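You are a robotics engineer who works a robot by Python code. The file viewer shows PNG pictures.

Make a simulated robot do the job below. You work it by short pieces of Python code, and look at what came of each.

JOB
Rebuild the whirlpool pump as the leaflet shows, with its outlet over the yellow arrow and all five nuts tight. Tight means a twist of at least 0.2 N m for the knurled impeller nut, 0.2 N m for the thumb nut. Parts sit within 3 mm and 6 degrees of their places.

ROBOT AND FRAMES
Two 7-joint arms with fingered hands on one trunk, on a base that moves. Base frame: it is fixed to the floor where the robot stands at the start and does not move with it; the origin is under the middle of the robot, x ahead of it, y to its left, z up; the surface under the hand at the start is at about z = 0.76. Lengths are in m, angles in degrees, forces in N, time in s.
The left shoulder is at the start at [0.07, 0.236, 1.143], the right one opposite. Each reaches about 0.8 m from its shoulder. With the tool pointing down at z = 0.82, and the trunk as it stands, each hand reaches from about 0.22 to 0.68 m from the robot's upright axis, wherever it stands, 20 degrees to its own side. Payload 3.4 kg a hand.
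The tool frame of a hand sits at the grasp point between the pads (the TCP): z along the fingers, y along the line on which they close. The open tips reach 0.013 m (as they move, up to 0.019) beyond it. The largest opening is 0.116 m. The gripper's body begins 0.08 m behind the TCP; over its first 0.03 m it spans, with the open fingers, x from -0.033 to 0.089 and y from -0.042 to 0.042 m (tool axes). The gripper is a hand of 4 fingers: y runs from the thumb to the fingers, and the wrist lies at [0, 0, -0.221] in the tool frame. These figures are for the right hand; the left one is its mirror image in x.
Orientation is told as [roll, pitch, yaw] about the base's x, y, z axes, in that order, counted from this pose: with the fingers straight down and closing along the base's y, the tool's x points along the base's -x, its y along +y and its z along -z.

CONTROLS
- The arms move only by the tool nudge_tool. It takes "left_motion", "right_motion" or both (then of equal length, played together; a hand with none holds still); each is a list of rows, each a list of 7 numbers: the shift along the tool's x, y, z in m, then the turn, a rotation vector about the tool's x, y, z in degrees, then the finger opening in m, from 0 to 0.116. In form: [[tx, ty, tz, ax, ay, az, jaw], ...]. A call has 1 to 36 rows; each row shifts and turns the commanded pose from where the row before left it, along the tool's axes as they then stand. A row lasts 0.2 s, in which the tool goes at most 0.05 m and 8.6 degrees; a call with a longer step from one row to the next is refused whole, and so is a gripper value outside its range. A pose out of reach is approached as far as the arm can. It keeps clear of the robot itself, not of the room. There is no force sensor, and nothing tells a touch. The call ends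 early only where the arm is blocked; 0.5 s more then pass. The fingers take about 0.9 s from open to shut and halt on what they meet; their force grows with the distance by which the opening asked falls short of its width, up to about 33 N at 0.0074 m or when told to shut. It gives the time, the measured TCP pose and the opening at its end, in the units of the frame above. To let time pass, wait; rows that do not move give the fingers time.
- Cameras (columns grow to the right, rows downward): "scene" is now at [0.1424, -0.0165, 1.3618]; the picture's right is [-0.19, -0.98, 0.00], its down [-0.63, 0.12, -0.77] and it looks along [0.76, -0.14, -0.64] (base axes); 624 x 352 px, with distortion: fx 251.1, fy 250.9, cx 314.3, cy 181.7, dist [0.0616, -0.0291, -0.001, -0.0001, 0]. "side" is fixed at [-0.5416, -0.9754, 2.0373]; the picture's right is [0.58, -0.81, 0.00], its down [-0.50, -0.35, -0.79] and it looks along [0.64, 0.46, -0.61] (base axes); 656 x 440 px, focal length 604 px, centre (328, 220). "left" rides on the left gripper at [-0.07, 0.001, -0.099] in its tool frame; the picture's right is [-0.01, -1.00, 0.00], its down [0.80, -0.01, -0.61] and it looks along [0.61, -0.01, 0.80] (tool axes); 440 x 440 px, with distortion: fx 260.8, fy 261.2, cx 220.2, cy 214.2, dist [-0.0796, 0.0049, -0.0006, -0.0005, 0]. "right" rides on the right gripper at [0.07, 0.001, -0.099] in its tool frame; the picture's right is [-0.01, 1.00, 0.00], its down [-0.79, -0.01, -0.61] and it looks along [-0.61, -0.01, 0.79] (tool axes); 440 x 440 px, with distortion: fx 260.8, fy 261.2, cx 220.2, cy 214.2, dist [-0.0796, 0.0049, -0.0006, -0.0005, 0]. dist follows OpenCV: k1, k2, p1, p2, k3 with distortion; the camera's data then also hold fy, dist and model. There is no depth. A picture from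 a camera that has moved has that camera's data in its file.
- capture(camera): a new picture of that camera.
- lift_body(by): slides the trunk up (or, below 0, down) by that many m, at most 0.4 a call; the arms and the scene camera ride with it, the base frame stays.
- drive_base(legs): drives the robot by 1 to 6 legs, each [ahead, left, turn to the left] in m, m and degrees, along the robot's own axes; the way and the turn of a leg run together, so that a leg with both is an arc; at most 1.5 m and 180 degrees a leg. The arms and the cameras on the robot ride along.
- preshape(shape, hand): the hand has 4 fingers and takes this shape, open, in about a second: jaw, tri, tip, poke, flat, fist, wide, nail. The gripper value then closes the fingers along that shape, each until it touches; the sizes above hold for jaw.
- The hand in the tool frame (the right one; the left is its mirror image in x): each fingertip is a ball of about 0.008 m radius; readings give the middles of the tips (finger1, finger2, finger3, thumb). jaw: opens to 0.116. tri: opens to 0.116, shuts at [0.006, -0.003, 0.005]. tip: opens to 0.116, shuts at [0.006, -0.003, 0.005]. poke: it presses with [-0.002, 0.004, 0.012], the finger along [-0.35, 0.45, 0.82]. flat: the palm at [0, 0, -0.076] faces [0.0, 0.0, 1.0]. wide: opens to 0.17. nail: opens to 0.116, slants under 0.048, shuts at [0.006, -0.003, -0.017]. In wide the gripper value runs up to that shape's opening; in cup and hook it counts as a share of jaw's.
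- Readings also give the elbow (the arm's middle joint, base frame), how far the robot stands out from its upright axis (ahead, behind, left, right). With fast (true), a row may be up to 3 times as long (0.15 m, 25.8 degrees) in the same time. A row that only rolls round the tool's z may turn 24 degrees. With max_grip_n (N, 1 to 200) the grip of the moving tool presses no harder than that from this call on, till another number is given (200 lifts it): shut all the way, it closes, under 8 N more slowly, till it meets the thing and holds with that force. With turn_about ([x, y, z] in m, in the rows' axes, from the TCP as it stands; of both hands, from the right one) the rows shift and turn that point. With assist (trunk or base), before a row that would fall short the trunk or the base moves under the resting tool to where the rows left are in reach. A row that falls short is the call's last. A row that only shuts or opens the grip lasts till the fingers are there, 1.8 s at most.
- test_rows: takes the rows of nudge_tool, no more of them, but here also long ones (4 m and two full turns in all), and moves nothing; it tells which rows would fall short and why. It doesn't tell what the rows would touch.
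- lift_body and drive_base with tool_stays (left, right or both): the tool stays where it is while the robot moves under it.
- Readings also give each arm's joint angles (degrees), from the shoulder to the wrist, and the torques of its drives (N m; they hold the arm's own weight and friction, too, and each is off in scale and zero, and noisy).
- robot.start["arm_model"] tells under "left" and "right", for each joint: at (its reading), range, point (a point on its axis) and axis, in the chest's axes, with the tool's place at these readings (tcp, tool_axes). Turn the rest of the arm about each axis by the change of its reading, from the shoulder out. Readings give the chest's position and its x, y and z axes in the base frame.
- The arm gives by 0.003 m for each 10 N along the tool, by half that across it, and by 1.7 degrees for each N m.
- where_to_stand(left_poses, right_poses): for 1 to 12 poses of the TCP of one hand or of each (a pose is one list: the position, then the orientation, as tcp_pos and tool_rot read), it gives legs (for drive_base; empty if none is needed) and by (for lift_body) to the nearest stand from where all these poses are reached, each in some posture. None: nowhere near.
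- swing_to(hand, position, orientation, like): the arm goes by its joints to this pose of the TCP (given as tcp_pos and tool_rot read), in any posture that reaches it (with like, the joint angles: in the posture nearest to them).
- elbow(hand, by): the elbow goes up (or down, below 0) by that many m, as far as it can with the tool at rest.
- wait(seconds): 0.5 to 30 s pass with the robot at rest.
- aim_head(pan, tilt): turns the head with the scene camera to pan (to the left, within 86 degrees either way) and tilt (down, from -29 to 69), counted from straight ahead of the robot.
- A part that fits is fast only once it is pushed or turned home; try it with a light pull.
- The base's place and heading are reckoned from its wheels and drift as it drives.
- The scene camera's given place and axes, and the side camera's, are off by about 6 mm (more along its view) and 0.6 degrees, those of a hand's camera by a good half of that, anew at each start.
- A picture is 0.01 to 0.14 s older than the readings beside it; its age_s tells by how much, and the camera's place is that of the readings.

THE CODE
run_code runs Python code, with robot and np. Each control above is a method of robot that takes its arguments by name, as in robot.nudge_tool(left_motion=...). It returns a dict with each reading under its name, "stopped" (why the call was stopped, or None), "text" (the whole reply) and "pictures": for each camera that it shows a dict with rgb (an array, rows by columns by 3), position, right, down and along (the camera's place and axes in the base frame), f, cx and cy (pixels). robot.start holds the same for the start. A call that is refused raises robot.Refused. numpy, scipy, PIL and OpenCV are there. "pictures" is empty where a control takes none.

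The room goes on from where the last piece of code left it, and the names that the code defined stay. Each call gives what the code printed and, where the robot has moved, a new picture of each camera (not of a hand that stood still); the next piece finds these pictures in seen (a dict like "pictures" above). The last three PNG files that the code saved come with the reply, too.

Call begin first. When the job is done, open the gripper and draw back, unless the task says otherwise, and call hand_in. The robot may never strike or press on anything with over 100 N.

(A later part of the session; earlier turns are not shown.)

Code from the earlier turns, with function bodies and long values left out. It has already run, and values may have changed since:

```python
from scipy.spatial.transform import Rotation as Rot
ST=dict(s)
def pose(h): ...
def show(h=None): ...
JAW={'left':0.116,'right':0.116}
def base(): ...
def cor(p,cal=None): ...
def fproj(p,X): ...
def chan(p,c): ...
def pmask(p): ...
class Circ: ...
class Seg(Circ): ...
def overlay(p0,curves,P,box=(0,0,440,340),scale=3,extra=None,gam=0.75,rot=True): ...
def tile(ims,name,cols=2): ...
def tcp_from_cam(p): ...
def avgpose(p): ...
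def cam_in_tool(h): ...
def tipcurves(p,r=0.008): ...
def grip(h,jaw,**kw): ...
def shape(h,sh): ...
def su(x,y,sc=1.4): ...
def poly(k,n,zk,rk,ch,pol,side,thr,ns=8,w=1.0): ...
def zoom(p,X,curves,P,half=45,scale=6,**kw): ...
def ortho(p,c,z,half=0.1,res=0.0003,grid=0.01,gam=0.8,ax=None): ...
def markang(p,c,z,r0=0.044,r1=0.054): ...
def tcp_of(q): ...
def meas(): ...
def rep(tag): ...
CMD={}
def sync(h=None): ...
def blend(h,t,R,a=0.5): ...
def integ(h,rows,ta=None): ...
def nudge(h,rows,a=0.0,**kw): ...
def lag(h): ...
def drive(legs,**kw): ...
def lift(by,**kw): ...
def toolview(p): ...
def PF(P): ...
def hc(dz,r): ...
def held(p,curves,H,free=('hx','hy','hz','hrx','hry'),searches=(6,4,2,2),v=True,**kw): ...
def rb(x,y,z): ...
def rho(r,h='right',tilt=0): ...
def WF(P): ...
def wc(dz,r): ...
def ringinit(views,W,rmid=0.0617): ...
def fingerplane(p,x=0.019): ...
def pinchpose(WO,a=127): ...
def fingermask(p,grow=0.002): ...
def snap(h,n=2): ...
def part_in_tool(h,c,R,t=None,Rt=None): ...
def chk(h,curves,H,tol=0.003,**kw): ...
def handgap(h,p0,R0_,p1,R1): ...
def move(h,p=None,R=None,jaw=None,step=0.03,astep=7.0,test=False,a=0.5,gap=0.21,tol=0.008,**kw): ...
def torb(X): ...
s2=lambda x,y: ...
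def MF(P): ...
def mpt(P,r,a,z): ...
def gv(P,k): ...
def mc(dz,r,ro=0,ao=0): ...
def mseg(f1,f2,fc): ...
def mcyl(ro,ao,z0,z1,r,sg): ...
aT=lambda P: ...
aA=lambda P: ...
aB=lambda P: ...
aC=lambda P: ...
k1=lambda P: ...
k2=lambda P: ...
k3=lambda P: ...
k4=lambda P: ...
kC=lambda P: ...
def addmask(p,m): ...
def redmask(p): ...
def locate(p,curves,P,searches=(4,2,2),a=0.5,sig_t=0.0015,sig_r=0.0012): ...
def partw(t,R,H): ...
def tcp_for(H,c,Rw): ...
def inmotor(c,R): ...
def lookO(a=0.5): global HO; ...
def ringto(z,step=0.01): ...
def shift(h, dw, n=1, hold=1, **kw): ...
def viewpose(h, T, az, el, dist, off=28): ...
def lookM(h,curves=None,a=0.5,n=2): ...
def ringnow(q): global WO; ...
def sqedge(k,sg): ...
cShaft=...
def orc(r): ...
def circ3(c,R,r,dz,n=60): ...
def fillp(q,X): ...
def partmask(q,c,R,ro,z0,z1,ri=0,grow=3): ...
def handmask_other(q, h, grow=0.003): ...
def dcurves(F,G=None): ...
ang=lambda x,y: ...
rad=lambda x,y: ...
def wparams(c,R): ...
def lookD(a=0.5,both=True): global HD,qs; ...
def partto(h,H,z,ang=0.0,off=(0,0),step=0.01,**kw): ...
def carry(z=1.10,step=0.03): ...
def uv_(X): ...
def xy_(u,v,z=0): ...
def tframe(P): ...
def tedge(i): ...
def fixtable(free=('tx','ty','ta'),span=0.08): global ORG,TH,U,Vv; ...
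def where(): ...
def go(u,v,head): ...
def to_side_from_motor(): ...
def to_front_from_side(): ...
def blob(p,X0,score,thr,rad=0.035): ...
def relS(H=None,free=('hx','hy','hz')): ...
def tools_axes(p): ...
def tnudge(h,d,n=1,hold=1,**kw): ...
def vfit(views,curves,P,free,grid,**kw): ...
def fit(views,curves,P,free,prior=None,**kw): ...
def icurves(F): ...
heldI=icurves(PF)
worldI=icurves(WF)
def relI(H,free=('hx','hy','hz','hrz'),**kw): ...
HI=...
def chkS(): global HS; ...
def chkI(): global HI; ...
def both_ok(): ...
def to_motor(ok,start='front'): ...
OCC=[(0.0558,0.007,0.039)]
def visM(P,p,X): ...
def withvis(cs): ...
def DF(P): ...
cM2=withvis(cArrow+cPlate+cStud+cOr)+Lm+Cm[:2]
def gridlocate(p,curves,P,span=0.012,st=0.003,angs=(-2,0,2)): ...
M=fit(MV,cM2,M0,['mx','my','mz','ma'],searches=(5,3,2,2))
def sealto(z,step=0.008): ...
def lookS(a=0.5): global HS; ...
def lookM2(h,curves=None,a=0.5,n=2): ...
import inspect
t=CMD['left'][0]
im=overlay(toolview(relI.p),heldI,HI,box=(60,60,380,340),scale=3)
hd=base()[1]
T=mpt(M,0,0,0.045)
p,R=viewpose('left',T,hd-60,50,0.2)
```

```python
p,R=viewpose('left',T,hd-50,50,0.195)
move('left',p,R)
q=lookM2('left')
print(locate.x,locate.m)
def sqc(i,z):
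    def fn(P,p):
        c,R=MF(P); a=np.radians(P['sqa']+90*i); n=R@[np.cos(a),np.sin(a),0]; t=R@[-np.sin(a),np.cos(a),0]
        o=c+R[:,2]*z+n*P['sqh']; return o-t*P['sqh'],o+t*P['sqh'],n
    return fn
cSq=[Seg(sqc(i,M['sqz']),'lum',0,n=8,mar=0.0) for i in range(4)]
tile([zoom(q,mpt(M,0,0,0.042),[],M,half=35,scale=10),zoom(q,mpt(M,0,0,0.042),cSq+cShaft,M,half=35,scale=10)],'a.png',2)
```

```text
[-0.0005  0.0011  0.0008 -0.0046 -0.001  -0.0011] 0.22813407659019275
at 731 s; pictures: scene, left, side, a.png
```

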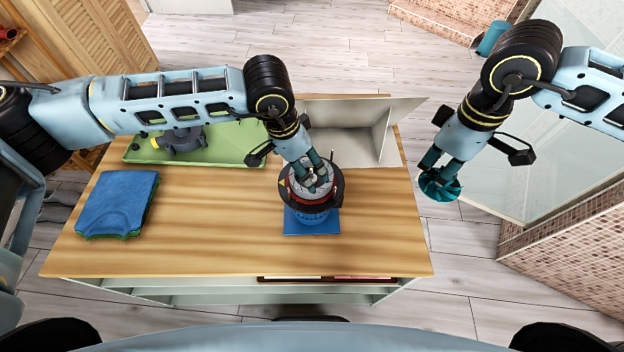

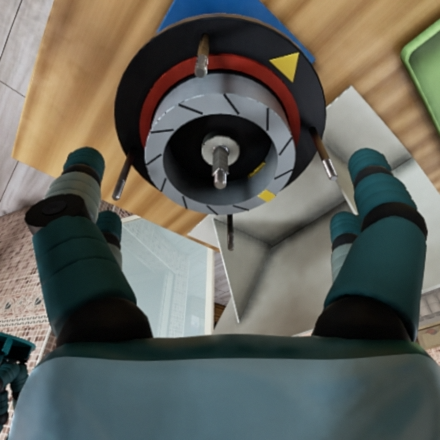

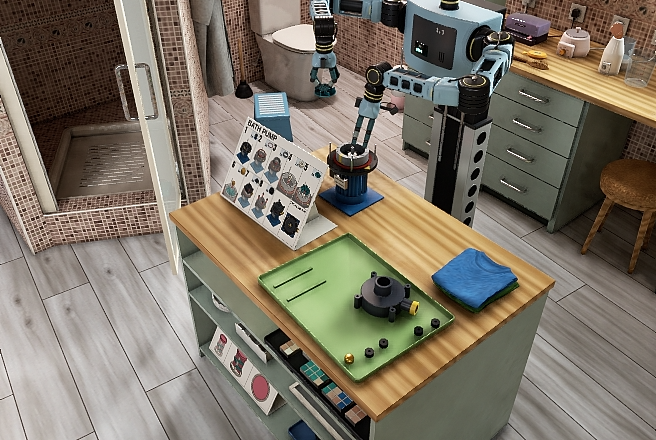

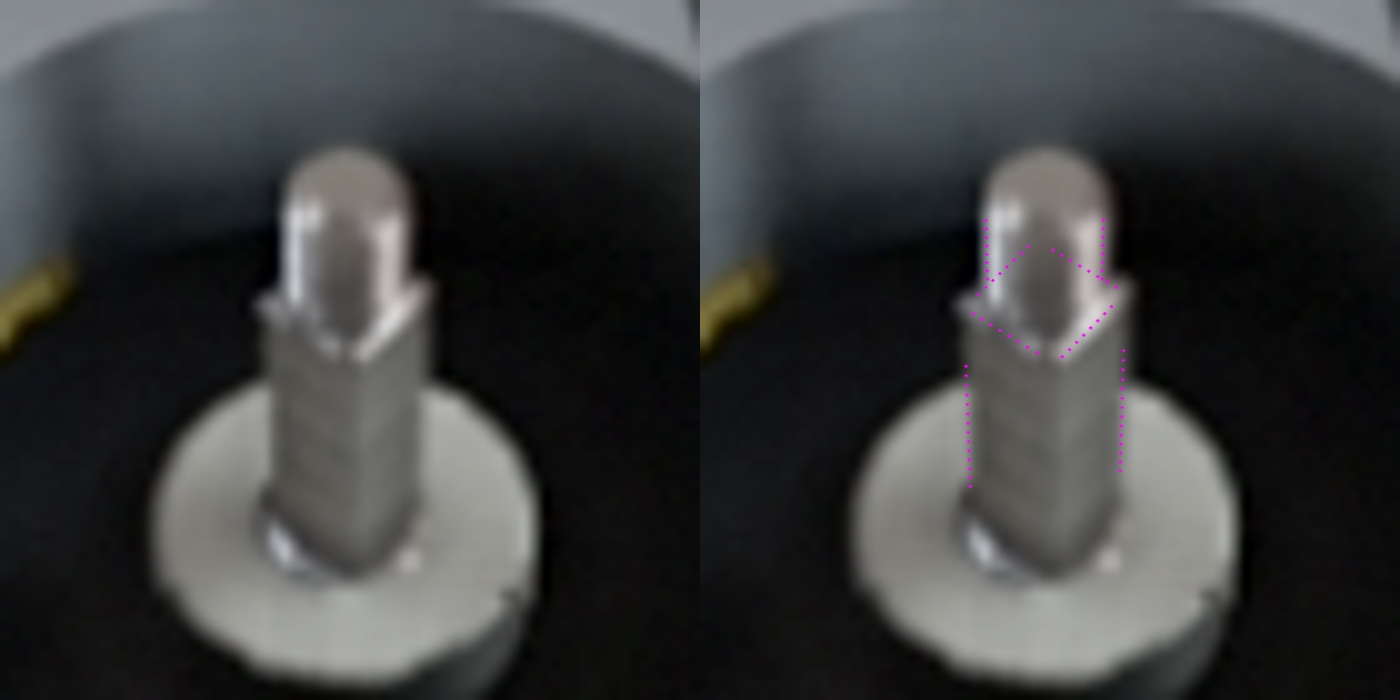

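```python
T=mpt(M,0,0,0.055)
p,R=viewpose('left',T,hd-72,22,0.33)
print(torb(p),move('left',p,R,test=True))
move('left',CMD['left'][0]+[0,0,0.03])
move('left',p,R)
o,Rm=MF(M)
for ang in (0,90,180,270):
    t,R=tcp_for(HI,o+Rm@[0,0,0.075],Rm@Rot.from_euler('z',ang,degrees=True).as_matrix())
    yaw=np.degrees(np.arctan2(-R[1,0],-R[0,0]))
    print(ang,torb(t),(yaw-hd+180)%360-180,move('right',t,R,test=True))
```

```text
[0.4193 0.1736 1.0653] every row is in reach gap 0.289
0 [0.4915 0.0032 1.0236] 10.383020183413521 every row is in reach gap 0.178
90 [0.4701 0.0191 1.0236] 100.38302018341352 every row is in reach gap 0.155
180 [ 0.4542 -0.0024  1.0236] -169.61697981658648 every row is in reach gap 0.173
270 [ 0.4756 -0.0183  1.0236] -79.61697981658648 right hand would fall short: row 12, 13, 14, 15, 16, 17, 18 (row 12: joint 3, 7 at its end (1 is at the shoulder); short by 0.006 m and 4.0 degrees; another posture of the arm reaches the last pose; with assist the robot looks for a place from which the rows are in reach) gap 0.194
at 735 s; pictures: scene, left, side
```

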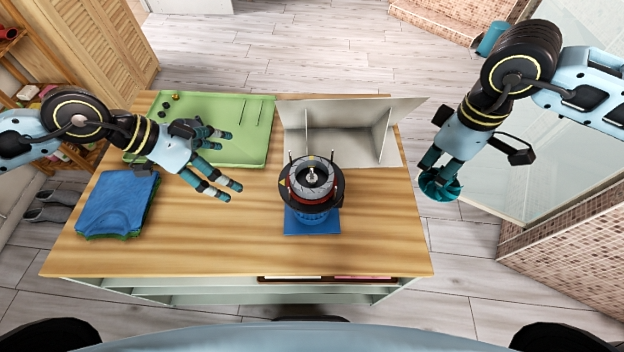

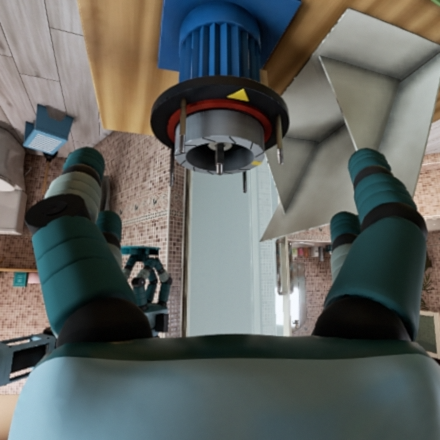

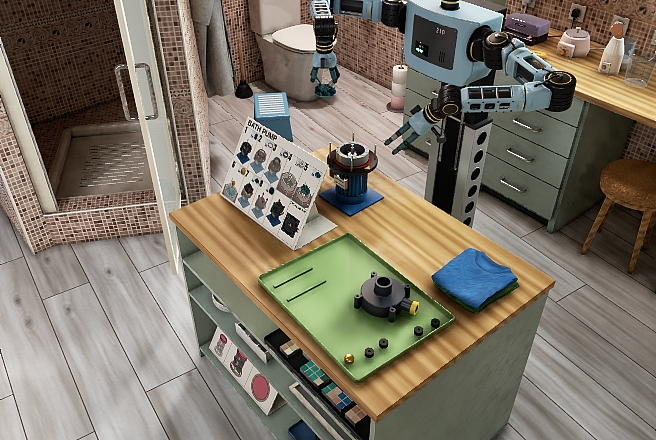

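```python
t,R=tcp_for(HI,o+Rm@[0,0,0.13],Rm)
move('right',t,R,step=0.02,astep=4,gap=0.15)
partto('right',HI,0.080,0)
def measI(free=('hx','hy','hz','hrx','hry','hrz'),v=True):
    global HI
    p=snap('right',2); HI=held(p,heldI,HI,free,searches=(4,3,2),v=v)
    t,R=pose('right'); c,Rw=partw(t,R,HI); q=cor(p)
    p2=dict(p); p2['mask']=p['mask']|partmask(q,c,Rw,0.0405,0,0.015)|partmask(q,c,Rw,0.014,0,0.028)
    t,R=locate(p2,cM2,M,a=0.0); c,Rw=partw(t,R,HI); d,tl,an=inmotor(c,Rw)
    o,Rm=MF(M); ez=Rm.T@Rw[:,2]
    print('bottom',np.round(d*1e3,2),'axis',np.round(np.degrees(ez[:2]),2),'ang',round(an,1),'res',round(locate.m,2),'dx',np.round(locate.x[:3]*1e3,1),'lag',*lag('right'))
    measI.p=p; measI.q=locate.q
    return d,ez,an
d,ez,an=measI()
tile([overlay(measI.q,cM2,M,box=(20,0,420,340),scale=2.5)],'a.png',1)
```

```text
held mm [18.63  0.87 26.9 ] deg [ 0.58 -0.92 -8.54] res 0.28 93
bottom [ 1.08  1.36 80.94] axis [ 0.27 -0.01] ang -0.5 res 0.25 dx [-1.   0.4  0.3] lag [-0.2 -1.8 -0.1] [ 0.19  0.07 -0.18]
at 741 s; pictures: scene, right, side, a.png
```

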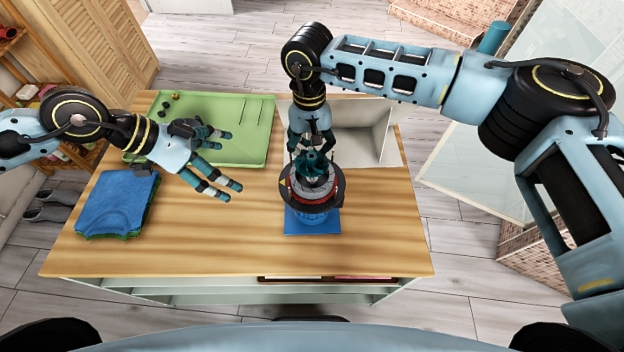

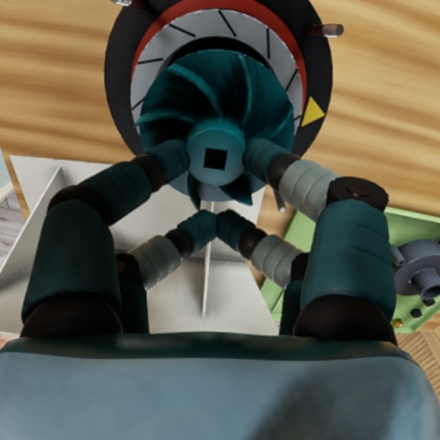

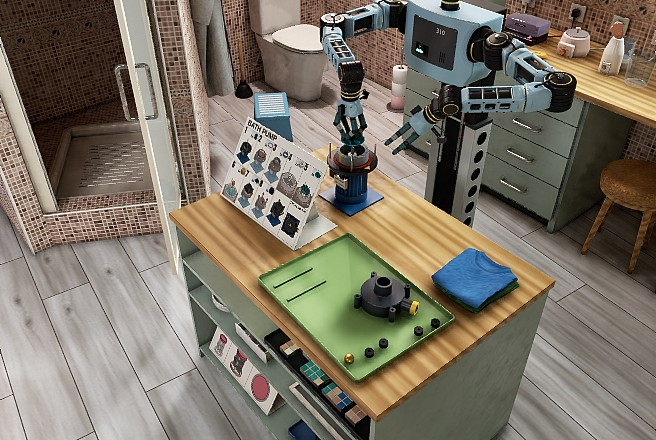

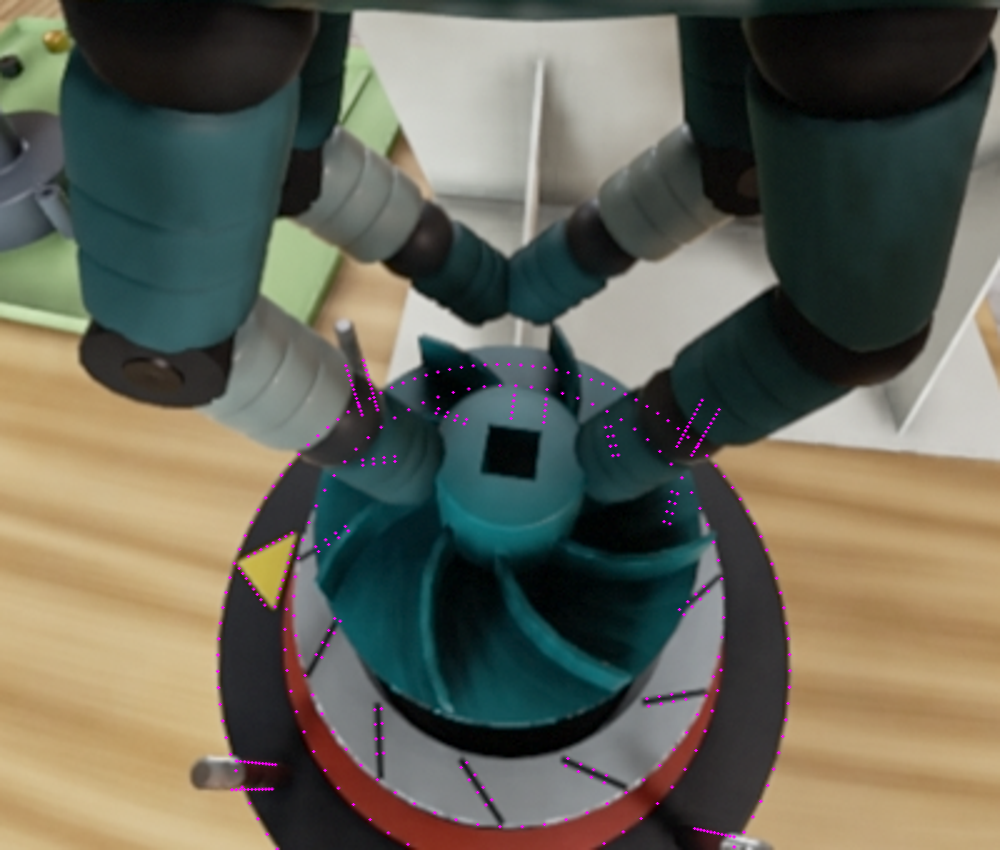

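```python
def servoI(z,tol=0.0004,n=4,g=0.75,off=(0,0)):
    for i in range(n):
        d,ez,an=measI(v=False); e=np.array([off[0],off[1],z])-d
        if np.linalg.norm(e[:2])<tol and abs(e[2])<0.0012: return d
        shift('right',MF(M)[1]@(e*[g,g,1]),n=max(1,int(abs(e[2])/0.005)))
    return measI(v=False)[0]
d=servoI(0.065)
def obsI(d=None):
    p=snap('left',3); t,R=pose('right'); c,Rw=partw(t,R,HI); q=cor(p)
    p2=dict(p); p2['mask']=pmask(p)|partmask(q,c,Rw,0.0405,0,0.015)|partmask(q,c,Rw,0.014,0,0.028)
    locate(p2,cM2,M,a=0.0); obsI.q=locate.q; obsI.p=p
    return locate.q
q=obsI()
W=wparams(o+Rm@d,Rm) if 'wparams' in globals() else None
print(W)
tile([zoom(q,mpt(M,0,0,0.06),[],M,half=50,scale=7),zoom(q,mpt(M,0,0,0.06),worldI+cShaft,dict(M,**W),half=50,scale=7)],'a.png',2)
```

```text
bottom [ 1.09  1.35 80.94] axis [0.27 0.03] ang -0.5 res 0.25 dx [-1.   0.4  0.3] lag [-0.2 -1.8 -0.1] [ 0.19  0.07 -0.18]
bottom [ 0.11  0.85 65.78] axis [-0.33 -0.58] ang -0.9 res 0.27 dx [-1.   0.8  0.4] lag [-0.3 -2.2 -0.3] [ 0.09  0.07 -0.18]
bottom [ 0.32  1.02 65.02] axis [-0.2  -0.59] ang -0.9 res 0.25 dx [-2.3  0.1  0.1] lag [ 0.8 -1.9  0.5] [ 0.09  0.07 -0.18]
bottom [ 0.06 -1.13 63.18] axis [-0.28 -0.16] ang -0.6 res 0.27 dx [-1.7  1.4  0.9] lag [-0.1 -2.7 -1.4] [ 0.09  0.07 -0.18]
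bottom [-1.53 -1.   66.05] axis [0.97 0.33] ang -2.4 res 0.26 dx [-0.7  0.   0.1] lag [-0.6 -0.3  0. ] [ 0.09  0.07 -0.18]
{'wx': np.float64(0.9036749594147587), 'wy': np.float64(-0.0002908631352754663), 'wz': np.float64(0.98758078676248), 'wrx': np.float64(0.0), 'wry': np.float64(0.0), 'wrz': np.float64(2.9791695137948935)}
at 745 s; pictures: scene, right, side, a.png
```

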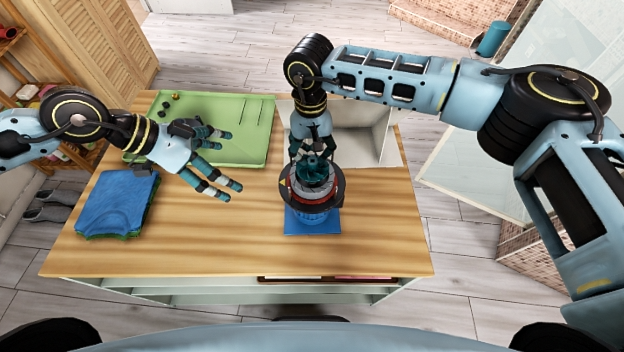

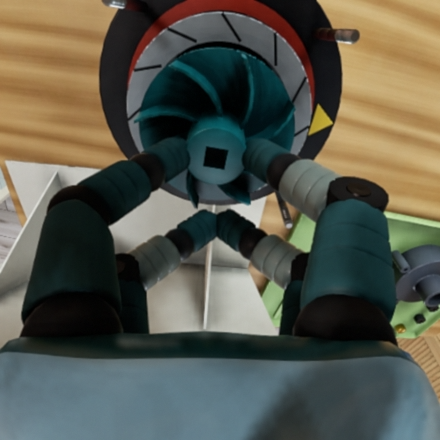

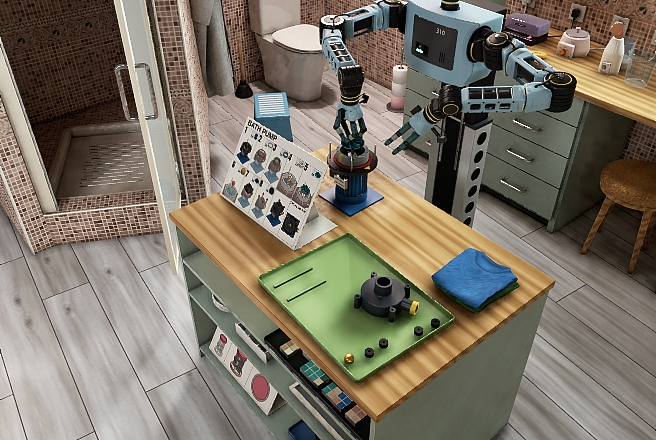

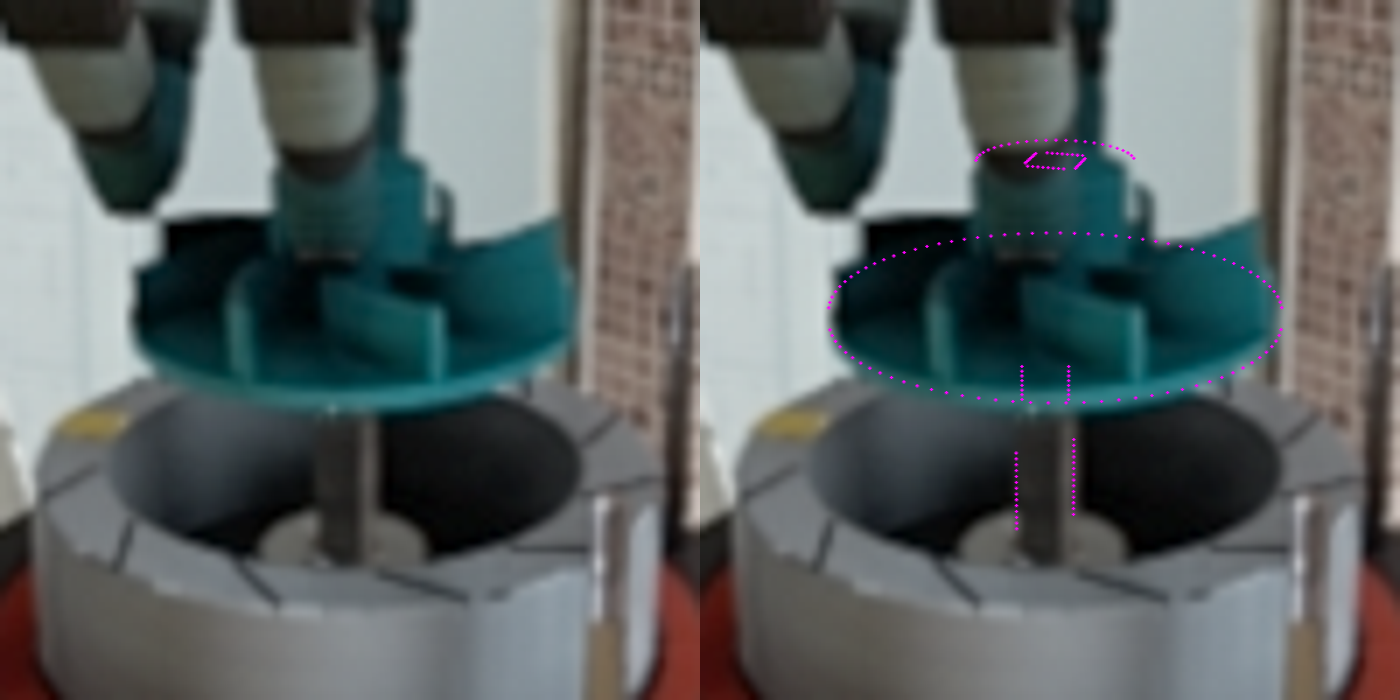

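```python
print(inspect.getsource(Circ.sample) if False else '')
pr=snap('right',4); t,R=pose('right'); c,Rw=partw(t,R,HI); qq=cor(pr)
p2=dict(pr); p2['mask']=pr['mask']|partmask(qq,c,Rw,0.0405,0,0.015)|partmask(qq,c,Rw,0.014,0,0.028)
tR,RR=locate(p2,cM2,M,a=0.0); qR=dict(locate.q); qR['mask']=pr['mask']
qL=dict(obsI()); qL['mask']=pmask(obsI.p)
c,Rw=partw(tR,RR,HI); W=dict(M,**wparams(c,Rw))
a=overlay(qR,worldI,W,box=(125,40,305,220),scale=4); b=overlay(qL,cM2+cShaft,W,box=(140,70,300,230),scale=4.5)
tile([a,b],'a.png',2)
print(locate.x,locate.m)
```

```text
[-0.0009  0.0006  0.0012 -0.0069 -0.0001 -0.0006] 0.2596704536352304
at 745 s; pictures: a.png
```

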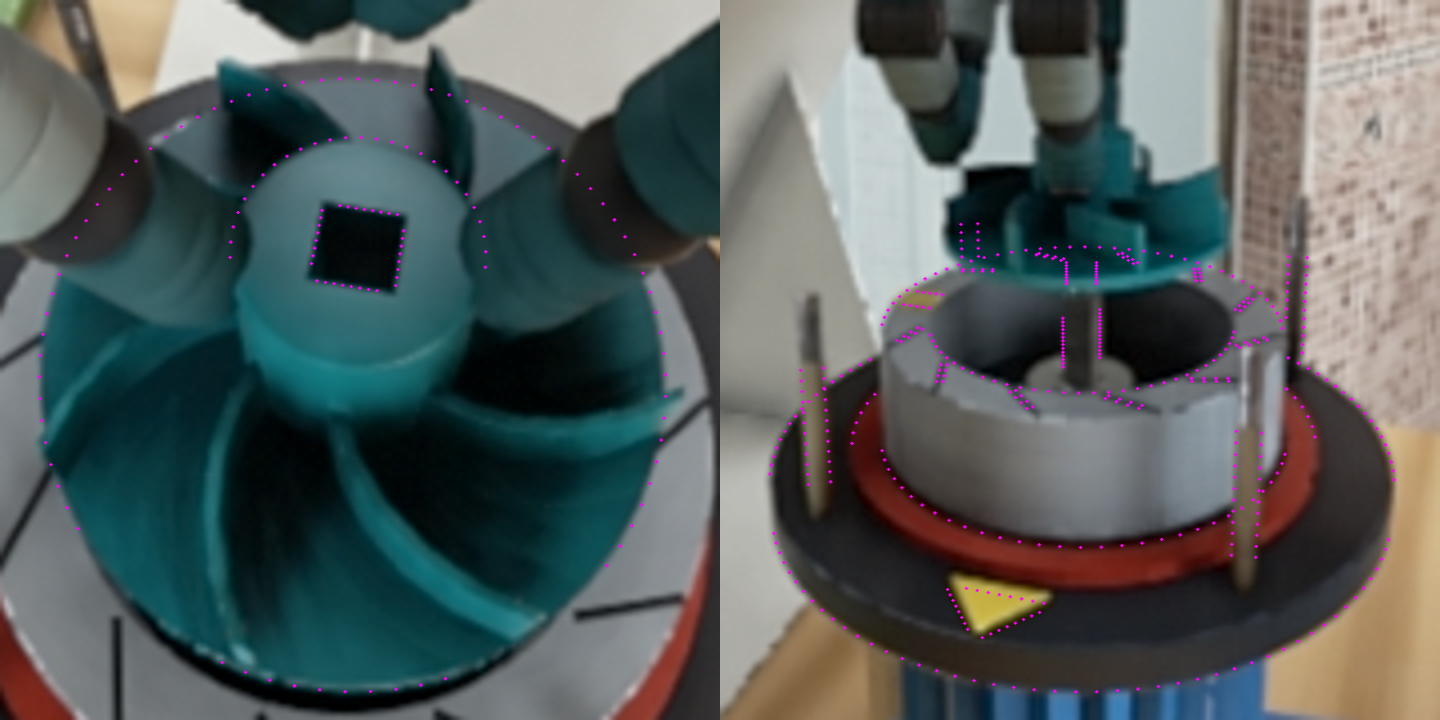

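```python
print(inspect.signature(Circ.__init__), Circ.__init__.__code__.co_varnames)
for cu in worldI[:4]: print(cu.__dict__)
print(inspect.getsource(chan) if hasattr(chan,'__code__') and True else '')
```

```text
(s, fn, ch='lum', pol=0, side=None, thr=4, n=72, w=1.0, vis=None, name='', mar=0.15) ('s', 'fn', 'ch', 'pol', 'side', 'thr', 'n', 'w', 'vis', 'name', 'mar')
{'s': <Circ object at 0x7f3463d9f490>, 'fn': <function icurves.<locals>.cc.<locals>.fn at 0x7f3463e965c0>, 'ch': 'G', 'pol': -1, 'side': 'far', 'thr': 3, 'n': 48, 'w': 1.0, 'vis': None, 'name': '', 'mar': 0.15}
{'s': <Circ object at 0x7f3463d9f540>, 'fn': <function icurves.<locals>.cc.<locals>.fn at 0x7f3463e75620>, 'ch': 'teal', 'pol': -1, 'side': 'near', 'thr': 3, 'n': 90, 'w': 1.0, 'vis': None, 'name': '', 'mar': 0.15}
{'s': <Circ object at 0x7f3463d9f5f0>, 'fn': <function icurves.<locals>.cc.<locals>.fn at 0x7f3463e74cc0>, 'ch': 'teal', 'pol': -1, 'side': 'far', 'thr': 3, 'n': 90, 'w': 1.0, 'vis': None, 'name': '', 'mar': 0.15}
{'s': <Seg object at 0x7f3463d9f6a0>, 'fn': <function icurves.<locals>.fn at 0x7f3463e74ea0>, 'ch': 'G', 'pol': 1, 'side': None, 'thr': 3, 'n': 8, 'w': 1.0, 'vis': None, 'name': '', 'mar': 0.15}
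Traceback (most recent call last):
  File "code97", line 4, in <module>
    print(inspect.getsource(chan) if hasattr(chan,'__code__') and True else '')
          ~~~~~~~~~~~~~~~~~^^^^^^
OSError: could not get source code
at 745 s; pictures: none, as the robot has not moved
```

```python
def icur(F):
    def cc(z,r):
        def fn(P,p):
            c,R=F(P); return c+R[:,2]*gv(P,z),gv(P,r),R
        return fn
    def sq(i):
        def fn(P,p):
            c,R=F(P); a=np.radians(90*i); n=R@[np.cos(a),np.sin(a),0]; t=R@[-np.sin(a),np.cos(a),0]
            o=c+R[:,2]*P['ih']+n*P['isq']; return o-t*P['isq'],o+t*P['isq'],n
        return fn
    def cyl(sg):
        def fn(P,p):
            c,R=F(P); A=c+R[:,2]*0.016;B=c+R[:,2]*0.027; o=np.cross(R[:,2],A-p['position']); o*=sg/np.linalg.norm(o); return A+o*P['irh'],B+o*P['irh'],o
        return fn
    isR=lambda *a,**k: True
    return dict(disc=[Circ(cc(0,'ird'),'teal',-1,'near',3,n=120)],far=[Circ(cc('itd','ird'),'teal',-1,'far',3,n=120)],hub=[Circ(cc('ih','irh'),'G',-1,'far',3,n=48)],
      sq=[Seg(sq(i),'G',1,thr=3,n=8) for i in range(4)],cyl=[Seg(cyl(s),'teal',-1,thr=3,n=8) for s in(1,-1)])
IW=icur(WF)
print([ (k,fproj) and k for k in IW])
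import copy
def only(cs,hand):
    out=[]
    for c_ in cs:
        c2=copy.copy(c_); f=c_.sample
        c2.sample=(lambda P,p,f=f: f(P,p) if p.get('hand')==hand else (np.zeros(0),np.zeros((0,2)),np.zeros((0,2))))
        out.append(c2)
    return out
print(qL.get('hand'),qR.get('hand'))
W.update(ird=0.039,itd=0.003,ih=0.028,irh=0.013,isq=0.0047)
cs=IW['disc']+only(IW['far']+IW['hub']+IW['sq'],'right')+only(IW['cyl'],'left')
W2=fit([qR,qL],cs,W,['wx','wy','wz','wrx','wry','wrz','ird','irh','isq','ih'],searches=(3,2,2))
print(inmotor(*WF(W2)))
a=overlay(qR,cs,W2,box=(125,40,305,220),scale=4); b=overlay(qL,cs,W2,box=(170,115,270,215),scale=7.2)
tile([a,b],'a.png',2)
```

```text
['disc', 'far', 'hub', 'sq', 'cyl']
left right
n 177 med 0.155 per view [0.19, 0.14]
{'wx': 0.9033, 'wy': -0.0006, 'wz': 0.986, 'wrx': -0.0071, 'wry': -0.0224, 'wrz': 2.9312, 'ird': 0.0401, 'irh': 0.0133, 'isq': 0.0047, 'ih': 0.0285}
(array([-0.0012, -0.0007,  0.0645]), np.float64(1.3493083872756806), np.float64(-2.7463995631524343))
at 745 s; pictures: a.png
```

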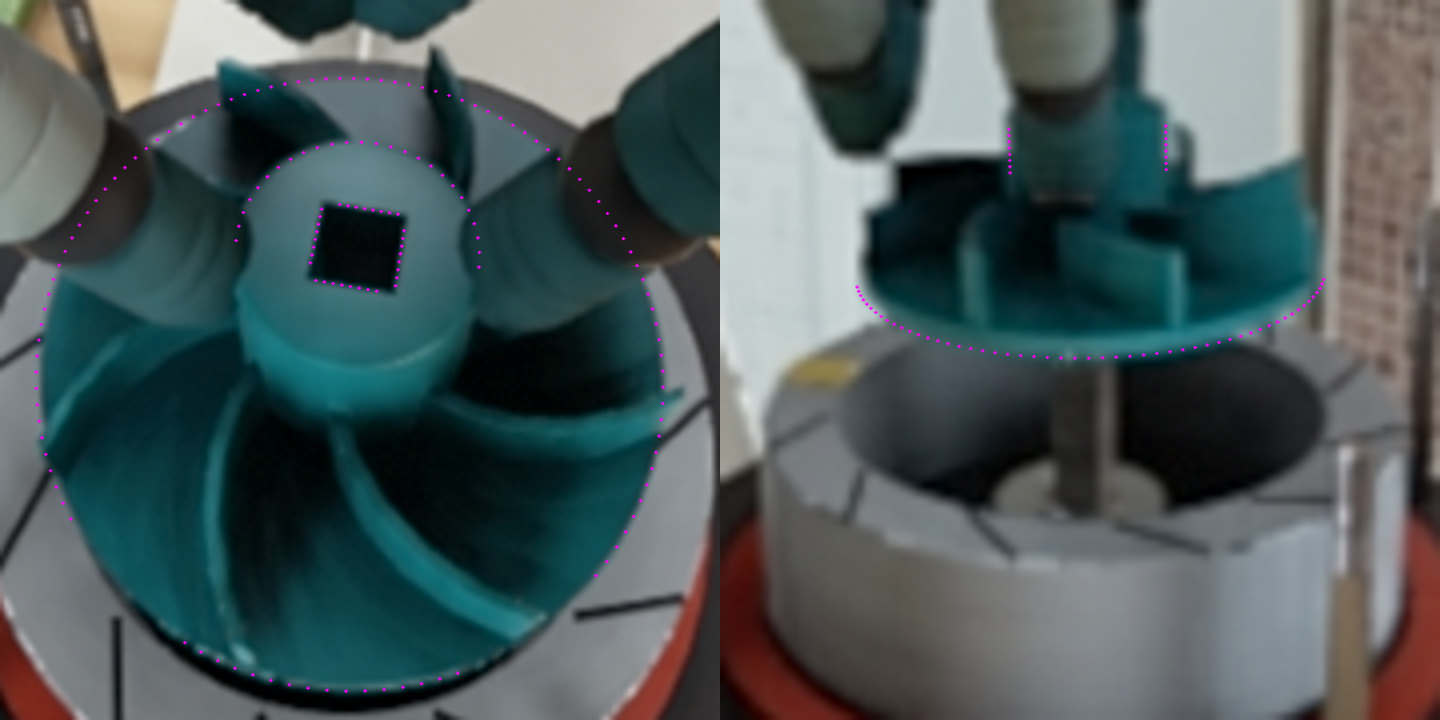

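```python
HI=part_in_tool('right',*WF(W2),tR,RR); print({k:round(float(v),4) for k,v in HI.items()},np.degrees(HI['hrz']))
HI['hrz']=np.radians(-9.0); HI['hry']=(HI['hry']-0.018)/2; HI['hrx']=(HI['hrx']+0.005)/2
HI.update(ird=W2['ird'],itd=0.003,ih=W2['ih'],irh=W2['irh'],isq=W2['isq'])
IH_=icur(PF); hI=IH_['disc']+IH_['far']+IH_['hub']+IH_['sq']
def measI(v=False,chk=True):
    p=snap('right',2)
    H=held(p,hI,HI,('hx','hy','hz'),searches=(4,3,2),v=False); dH=np.array([H[k]-HI[k] for k in('hx','hy','hz')])
    t,R=pose('right'); c,Rw=partw(t,R,HI); q=cor(p)
    p2=dict(p); p2['mask']=p['mask']|partmask(q,c,Rw,0.0405,0,0.015)|partmask(q,c,Rw,0.014,0,0.028)
    t,R=locate(p2,cM2,M,a=0.0); c,Rw=partw(t,R,HI); d,tl,an=inmotor(c,Rw)
    o,Rm=MF(M); ez=Rm.T@Rw[:,2]
    print('bottom',np.round(d*1e3,2),'axis',np.round(np.degrees(ez[:2]),2),'ang',round(an,1),'res',round(locate.m,2),'slip',np.round(dH*1e3,1),'lag',*lag('right'))
    measI.p=p; measI.q=locate.q; measI.dH=dH
    return d,ez,an
d,ez,an=measI()
# turn 1.3 deg and level
def turnw(h,rv,about):
    # rotate by world rotvec (deg) about tool point 'about'
    return nudge(h,[[0,0,0,*(CMD[h][1].T@np.array(rv,float)),JAW[h]],[0,0,0,0,0,0,JAW[h]]],turn_about=[float(x) for x in about])
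rv=Rm@np.array([np.degrees(ez[1]),-np.degrees(ez[0]),-an]); print(rv)
turnw('right',rv*0.9,[HI['hx'],HI['hy'],HI['hz']])
d=servoI(0.063,tol=0.0004,n=5,g=0.6)
```

```text
{'hx': 0.0192, 'hy': 0.0011, 'hz': 0.0281, 'hrx': 0.0152, 'hry': 0.0018, 'hrz': -0.1868} -10.70339822803434
bottom [-1.2  -0.67 64.48] axis [0.74 0.02] ang -1.1 res 0.27 slip [-0.5 -0.2  0.7] lag [-0.6 -0.3  0. ] [ 0.09  0.07 -0.18]
[0.0974 0.73   1.0611]
bottom [-1.77  0.09 63.52] axis [0.3  0.13] ang 0.0 res 0.23 slip [-0.4 -0.2  0.6] lag [ 0.8 -2.3 -0.8] [ 0.2  -0.29 -0.13]
bottom [-1.07 -0.99 63.94] axis [0.27 0.09] ang 0.0 res 0.23 slip [-0.4 -0.2  0.6] lag [ 1.1 -1.  -0.7] [ 0.2  -0.29 -0.13]
bottom [ 0.38 -0.69 63.5 ] axis [0.34 0.1 ] ang -0.0 res 0.26 slip [-0.4 -0.2  0.3] lag [-0.8 -1.7  0.5] [ 0.2  -0.29 -0.13]
bottom [-0.08  0.42 62.72] axis [0.31 0.11] ang -0.1 res 0.27 slip [-0.4 -0.2  0.5] lag [-0.4 -0.5  0.6] [ 0.2  -0.29 -0.13]
bottom [ 0.18  1.61 62.77] axis [0.3  0.09] ang 0.0 res 0.25 slip [-0.6 -0.2 -0. ] lag [ 0.1 -3.4  0.7] [ 0.2  -0.29 -0.13]
bottom [-0.08 -0.06 62.39] axis [0.32 0.09] ang -0.0 res 0.27 slip [-0.5 -0.1 -0.2] lag [ 0.5 -2.6 -0.9] [ 0.2  -0.29 -0.13]
at 750 s; pictures: scene, side
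```

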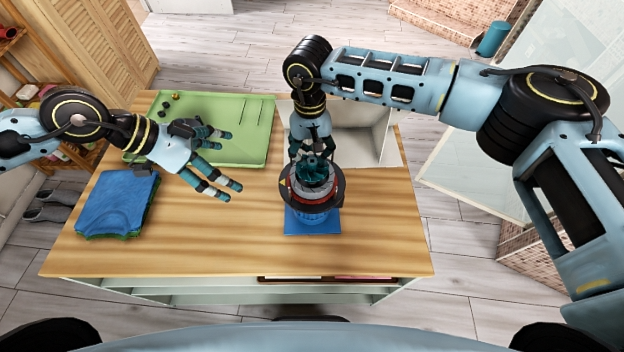

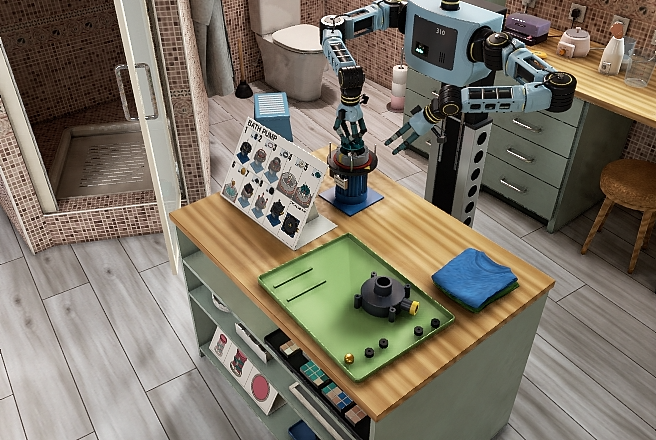

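```python
for i in range(3):
    shift('right',Rm@np.array([-0.4*d[0],-0.4*d[1],-0.002]))
    d,ez,an=measI()
    if abs(measI.dH[2])>0.0015: break
```

```text
bottom [ 0.08 -0.03 60.6 ] axis [0.3  0.11] ang -0.0 res 0.29 slip [-0.5 -0.1 -0.2] lag [ 0.3 -1.8  0.8] [ 0.2  -0.29 -0.13]
bottom [-0.7  -0.91 58.79] axis [0.26 0.1 ] ang -0.0 res 0.28 slip [-0.5 -0.1 -0. ] lag [ 1.  -2.5  0.4] [ 0.2  -0.29 -0.13]
bottom [-1.03 -0.63 56.62] axis [0.3  0.11] ang -0.0 res 0.26 slip [-0.6 -0.1  0.2] lag [ 1.  -1.9 -2. ] [ 0.2  -0.29 -0.13]
at 753 s; pictures: scene, right, side
```

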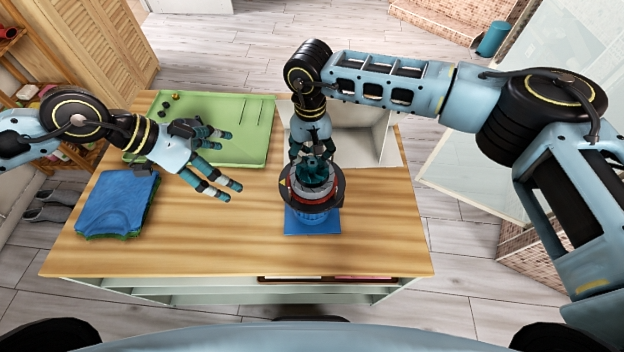

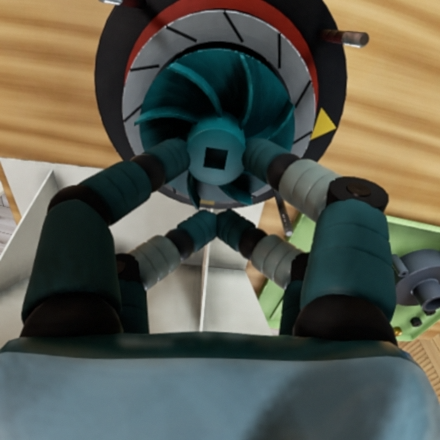

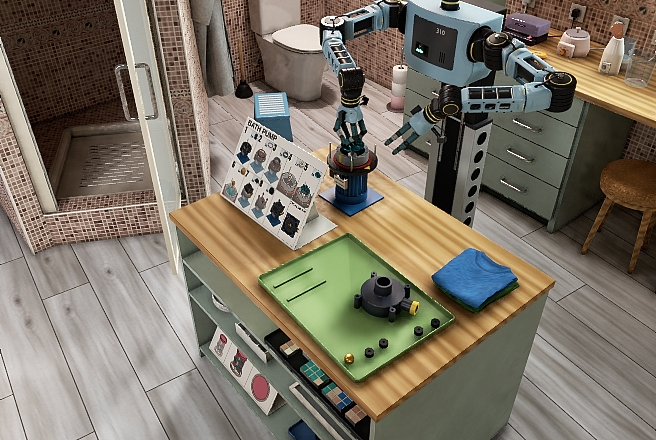

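```python
for i in range(7):
    z0=d[2]
    shift('right',Rm@np.array([-0.4*d[0],-0.4*d[1],-0.0022]))
    d,ez,an=measI()
    if abs(measI.dH[2])>0.0015 or z0-d[2]<0.0007: break
```

```text
bottom [ 0.51 -0.51 55.18] axis [0.3  0.05] ang -0.0 res 0.25 slip [-0.7 -0.2  0.4] lag [ 0.4 -1.4  0.5] [ 0.2  -0.29 -0.13]
bottom [ 0.69 -0.31 52.3 ] axis [0.32 0.09] ang 0.0 res 0.25 slip [-0.4 -0.1 -0.1] lag [ 0.4 -0.6 -0.7] [ 0.2  -0.29 -0.13]
bottom [-0.06 -0.19 50.43] axis [0.31 0.1 ] ang -0.0 res 0.25 slip [-0.6 -0.2  0.2] lag [-0.2 -1.9 -0. ] [ 0.2  -0.29 -0.13]
bottom [ 0.15  0.87 47.69] axis [0.31 0.08] ang 0.0 res 0.24 slip [-0.6 -0.2  0.1] lag [ 0.6 -2.5 -0.8] [ 0.2  -0.29 -0.13]
bottom [ 0.36 -0.12 45.3 ] axis [0.37 0.08] ang 0.0 res 0.21 slip [ 0.  -0.1 -0.7] lag [ 0.4 -2.1 -2.1] [ 0.2  -0.29 -0.13]
bottom [-0.49 -0.01 43.38] axis [0.34 0.1 ] ang 0.0 res 0.24 slip [-0.8 -0.2 -0. ] lag [ 0.9 -2.3 -0.6] [ 0.2  -0.29 -0.13]
bottom [-0.39  0.12 41.02] axis [0.34 0.12] ang 0.0 res 0.24 slip [-0.6 -0.1 -0.4] lag [ 1.1 -2.   0.1] [ 0.2  -0.29 -0.13]
at 760 s; pictures: scene, right, side
```

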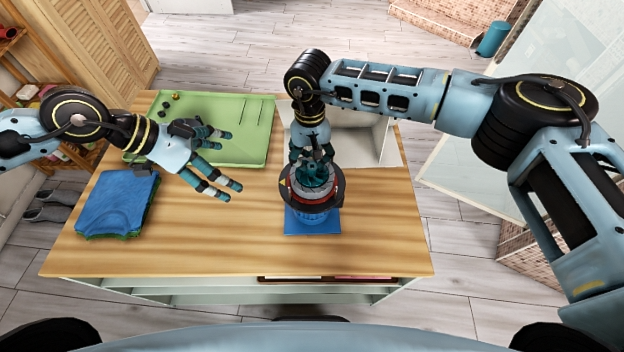

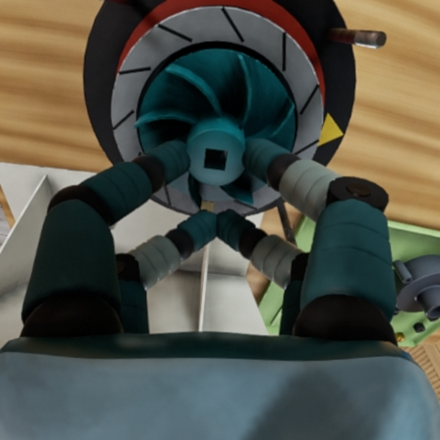

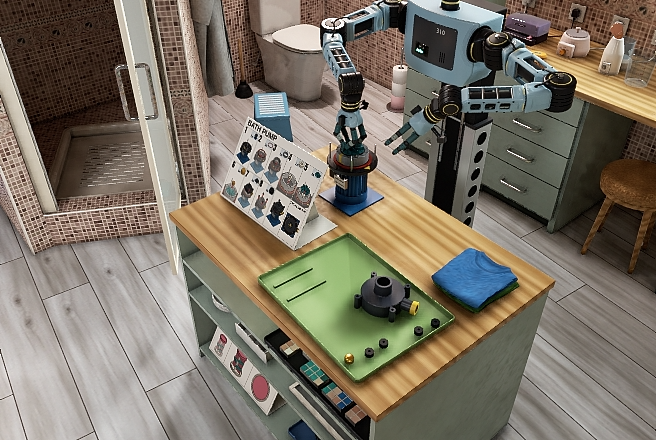

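```python
for i in range(7):
    z0=d[2]; dz=min(0.003,d[2]-0.0228)
    if dz<0.0008: break
    shift('right',Rm@np.array([-0.4*d[0],-0.4*d[1],-dz]))
    d,ez,an=measI()
    if abs(measI.dH[2])>0.0018 or z0-d[2]<0.0004: break
q=obsI(); tile([zoom(q,mpt(M,0,0,0.045),[],M,half=50,scale=7),zoom(measI.q,mpt(M,0,0,0.045),[],M,half=100,scale=3.5)],'a.png',2)
```

```text
bottom [ 0.08 -0.31 38.34] axis [0.37 0.07] ang -0.0 res 0.23 slip [ 0.1  0.  -1.2] lag [ 0.4 -2.3 -0.7] [ 0.1  -0.29 -0.14]
bottom [-0.28 -0.54 35.09] axis [0.38 0.03] ang -0.0 res 0.23 slip [-0.4  0.1 -0.6] lag [ 0.5 -0.9 -0.9] [ 0.1  -0.29 -0.24]
bottom [-0.01  0.07 32.58] axis [0.43 0.15] ang 0.0 res 0.23 slip [ 0.1 -0.1 -1.2] lag [ 0.3 -1.7  0.7] [ 0.2  -0.39 -0.13]
bottom [-0.09  0.29 29.69] axis [0.44 0.12] ang 0.0 res 0.25 slip [-0.1 -0.1 -0.9] lag [-0.1 -2.  -0.9] [ 0.2  -0.39 -0.13]
bottom [-0.31  0.37 26.38] axis [0.47 0.15] ang 0.0 res 0.27 slip [-0.3 -0.2 -0.6] lag [ 1.1 -1.2  0.3] [ 0.2  -0.39 -0.13]
bottom [-0.43 -0.36 24.12] axis [0.45 0.15] ang 0.0 res 0.26 slip [ 0.6  0.1 -2.1] lag [ 0.5 -1.6  0.7] [ 0.2  -0.39 -0.13]
at 766 s; pictures: scene, right, side, a.png
```

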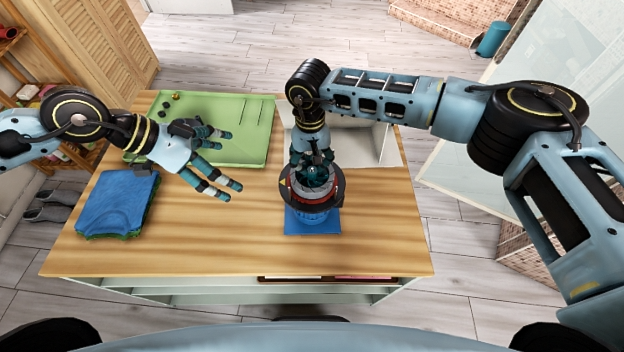

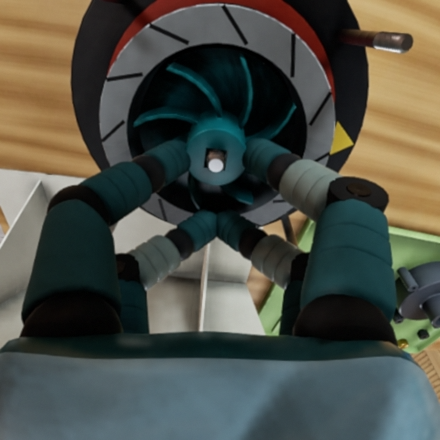

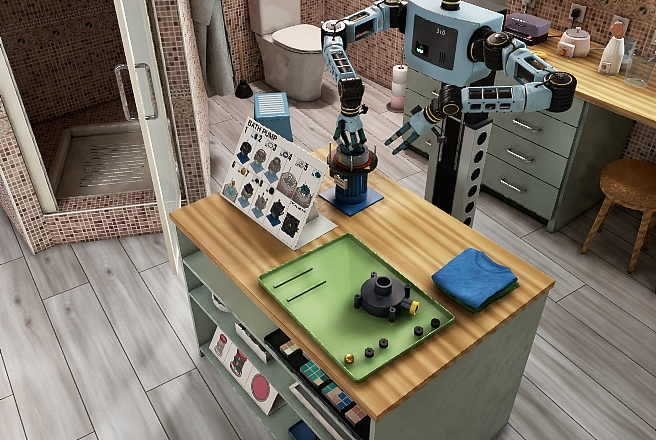

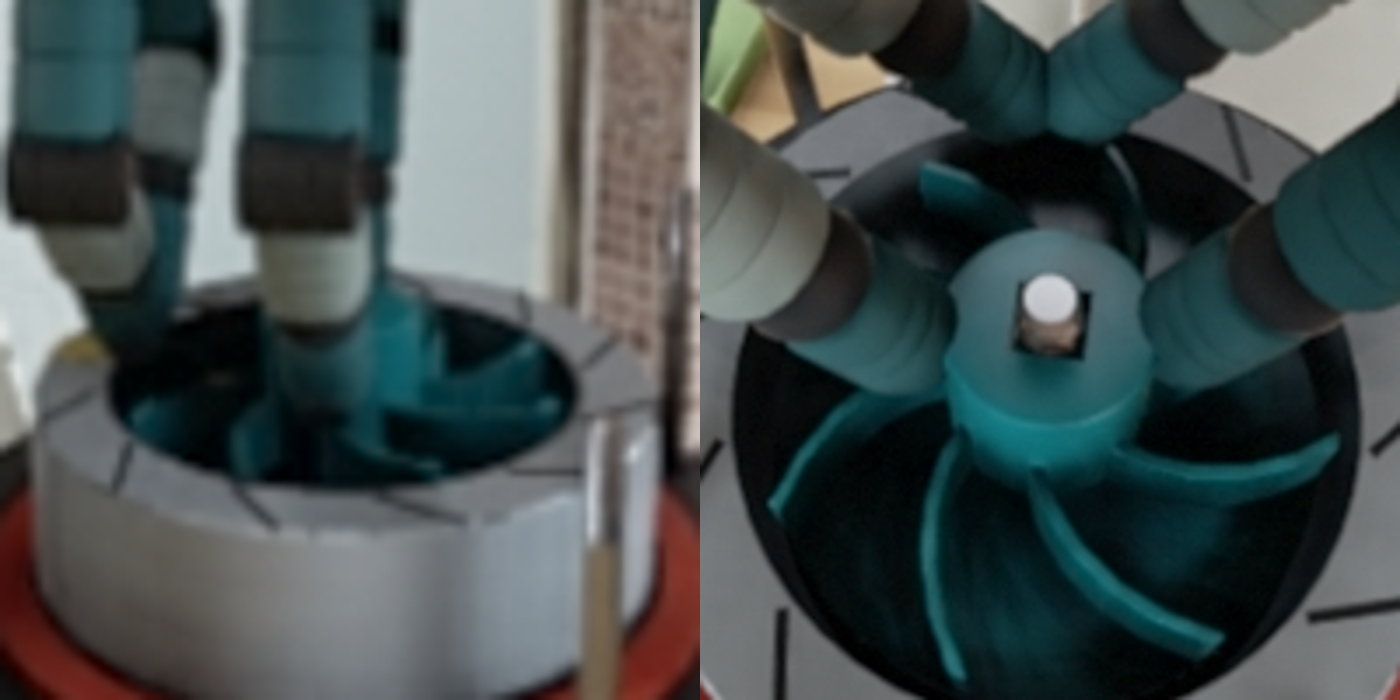

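```python
shift('right',[0,0,0.002])
grip('right',0.034)
print(ST['right'] if 'right' in ST else ST.keys())
a=snap('right',1)
shift('right',[0,0,0.035],n=4)
grip('right',0.116)
q=lookM2('right'); qo=obsI()
tile([zoom(qo,mpt(M,0,0,0.045),[],M,half=50,scale=7),zoom(q,mpt(M,0,0,0.045),[],M,half=70,scale=5)],'a.png',2)
```

```text
dict_keys(['stopped', 'text', 'time_s', 'left_tcp_pos', 'left_tool_rot', 'left_opening', 'left_shape', 'left_fingertips', 'left_joint angles', 'left_joint torques', 'left_elbow', 'right_tcp_pos', 'right_tool_rot', 'right_opening', 'right_shape', 'right_fingertips', 'right_joint angles', 'right_joint torques', 'right_elbow', 'trunk travel left (down, up)', 'robot x, y, heading', 'stands out', 'chest position', 'chest axes', 'head pan, tilt', 'pictures', 'arm_model', 'taken', "left joints allow a turn about the tool's z of", "right joints allow a turn about the tool's z of", 'right hand out of reach, approached as far as the arm can'])
at 770 s; pictures: scene, right, side, a.png
```

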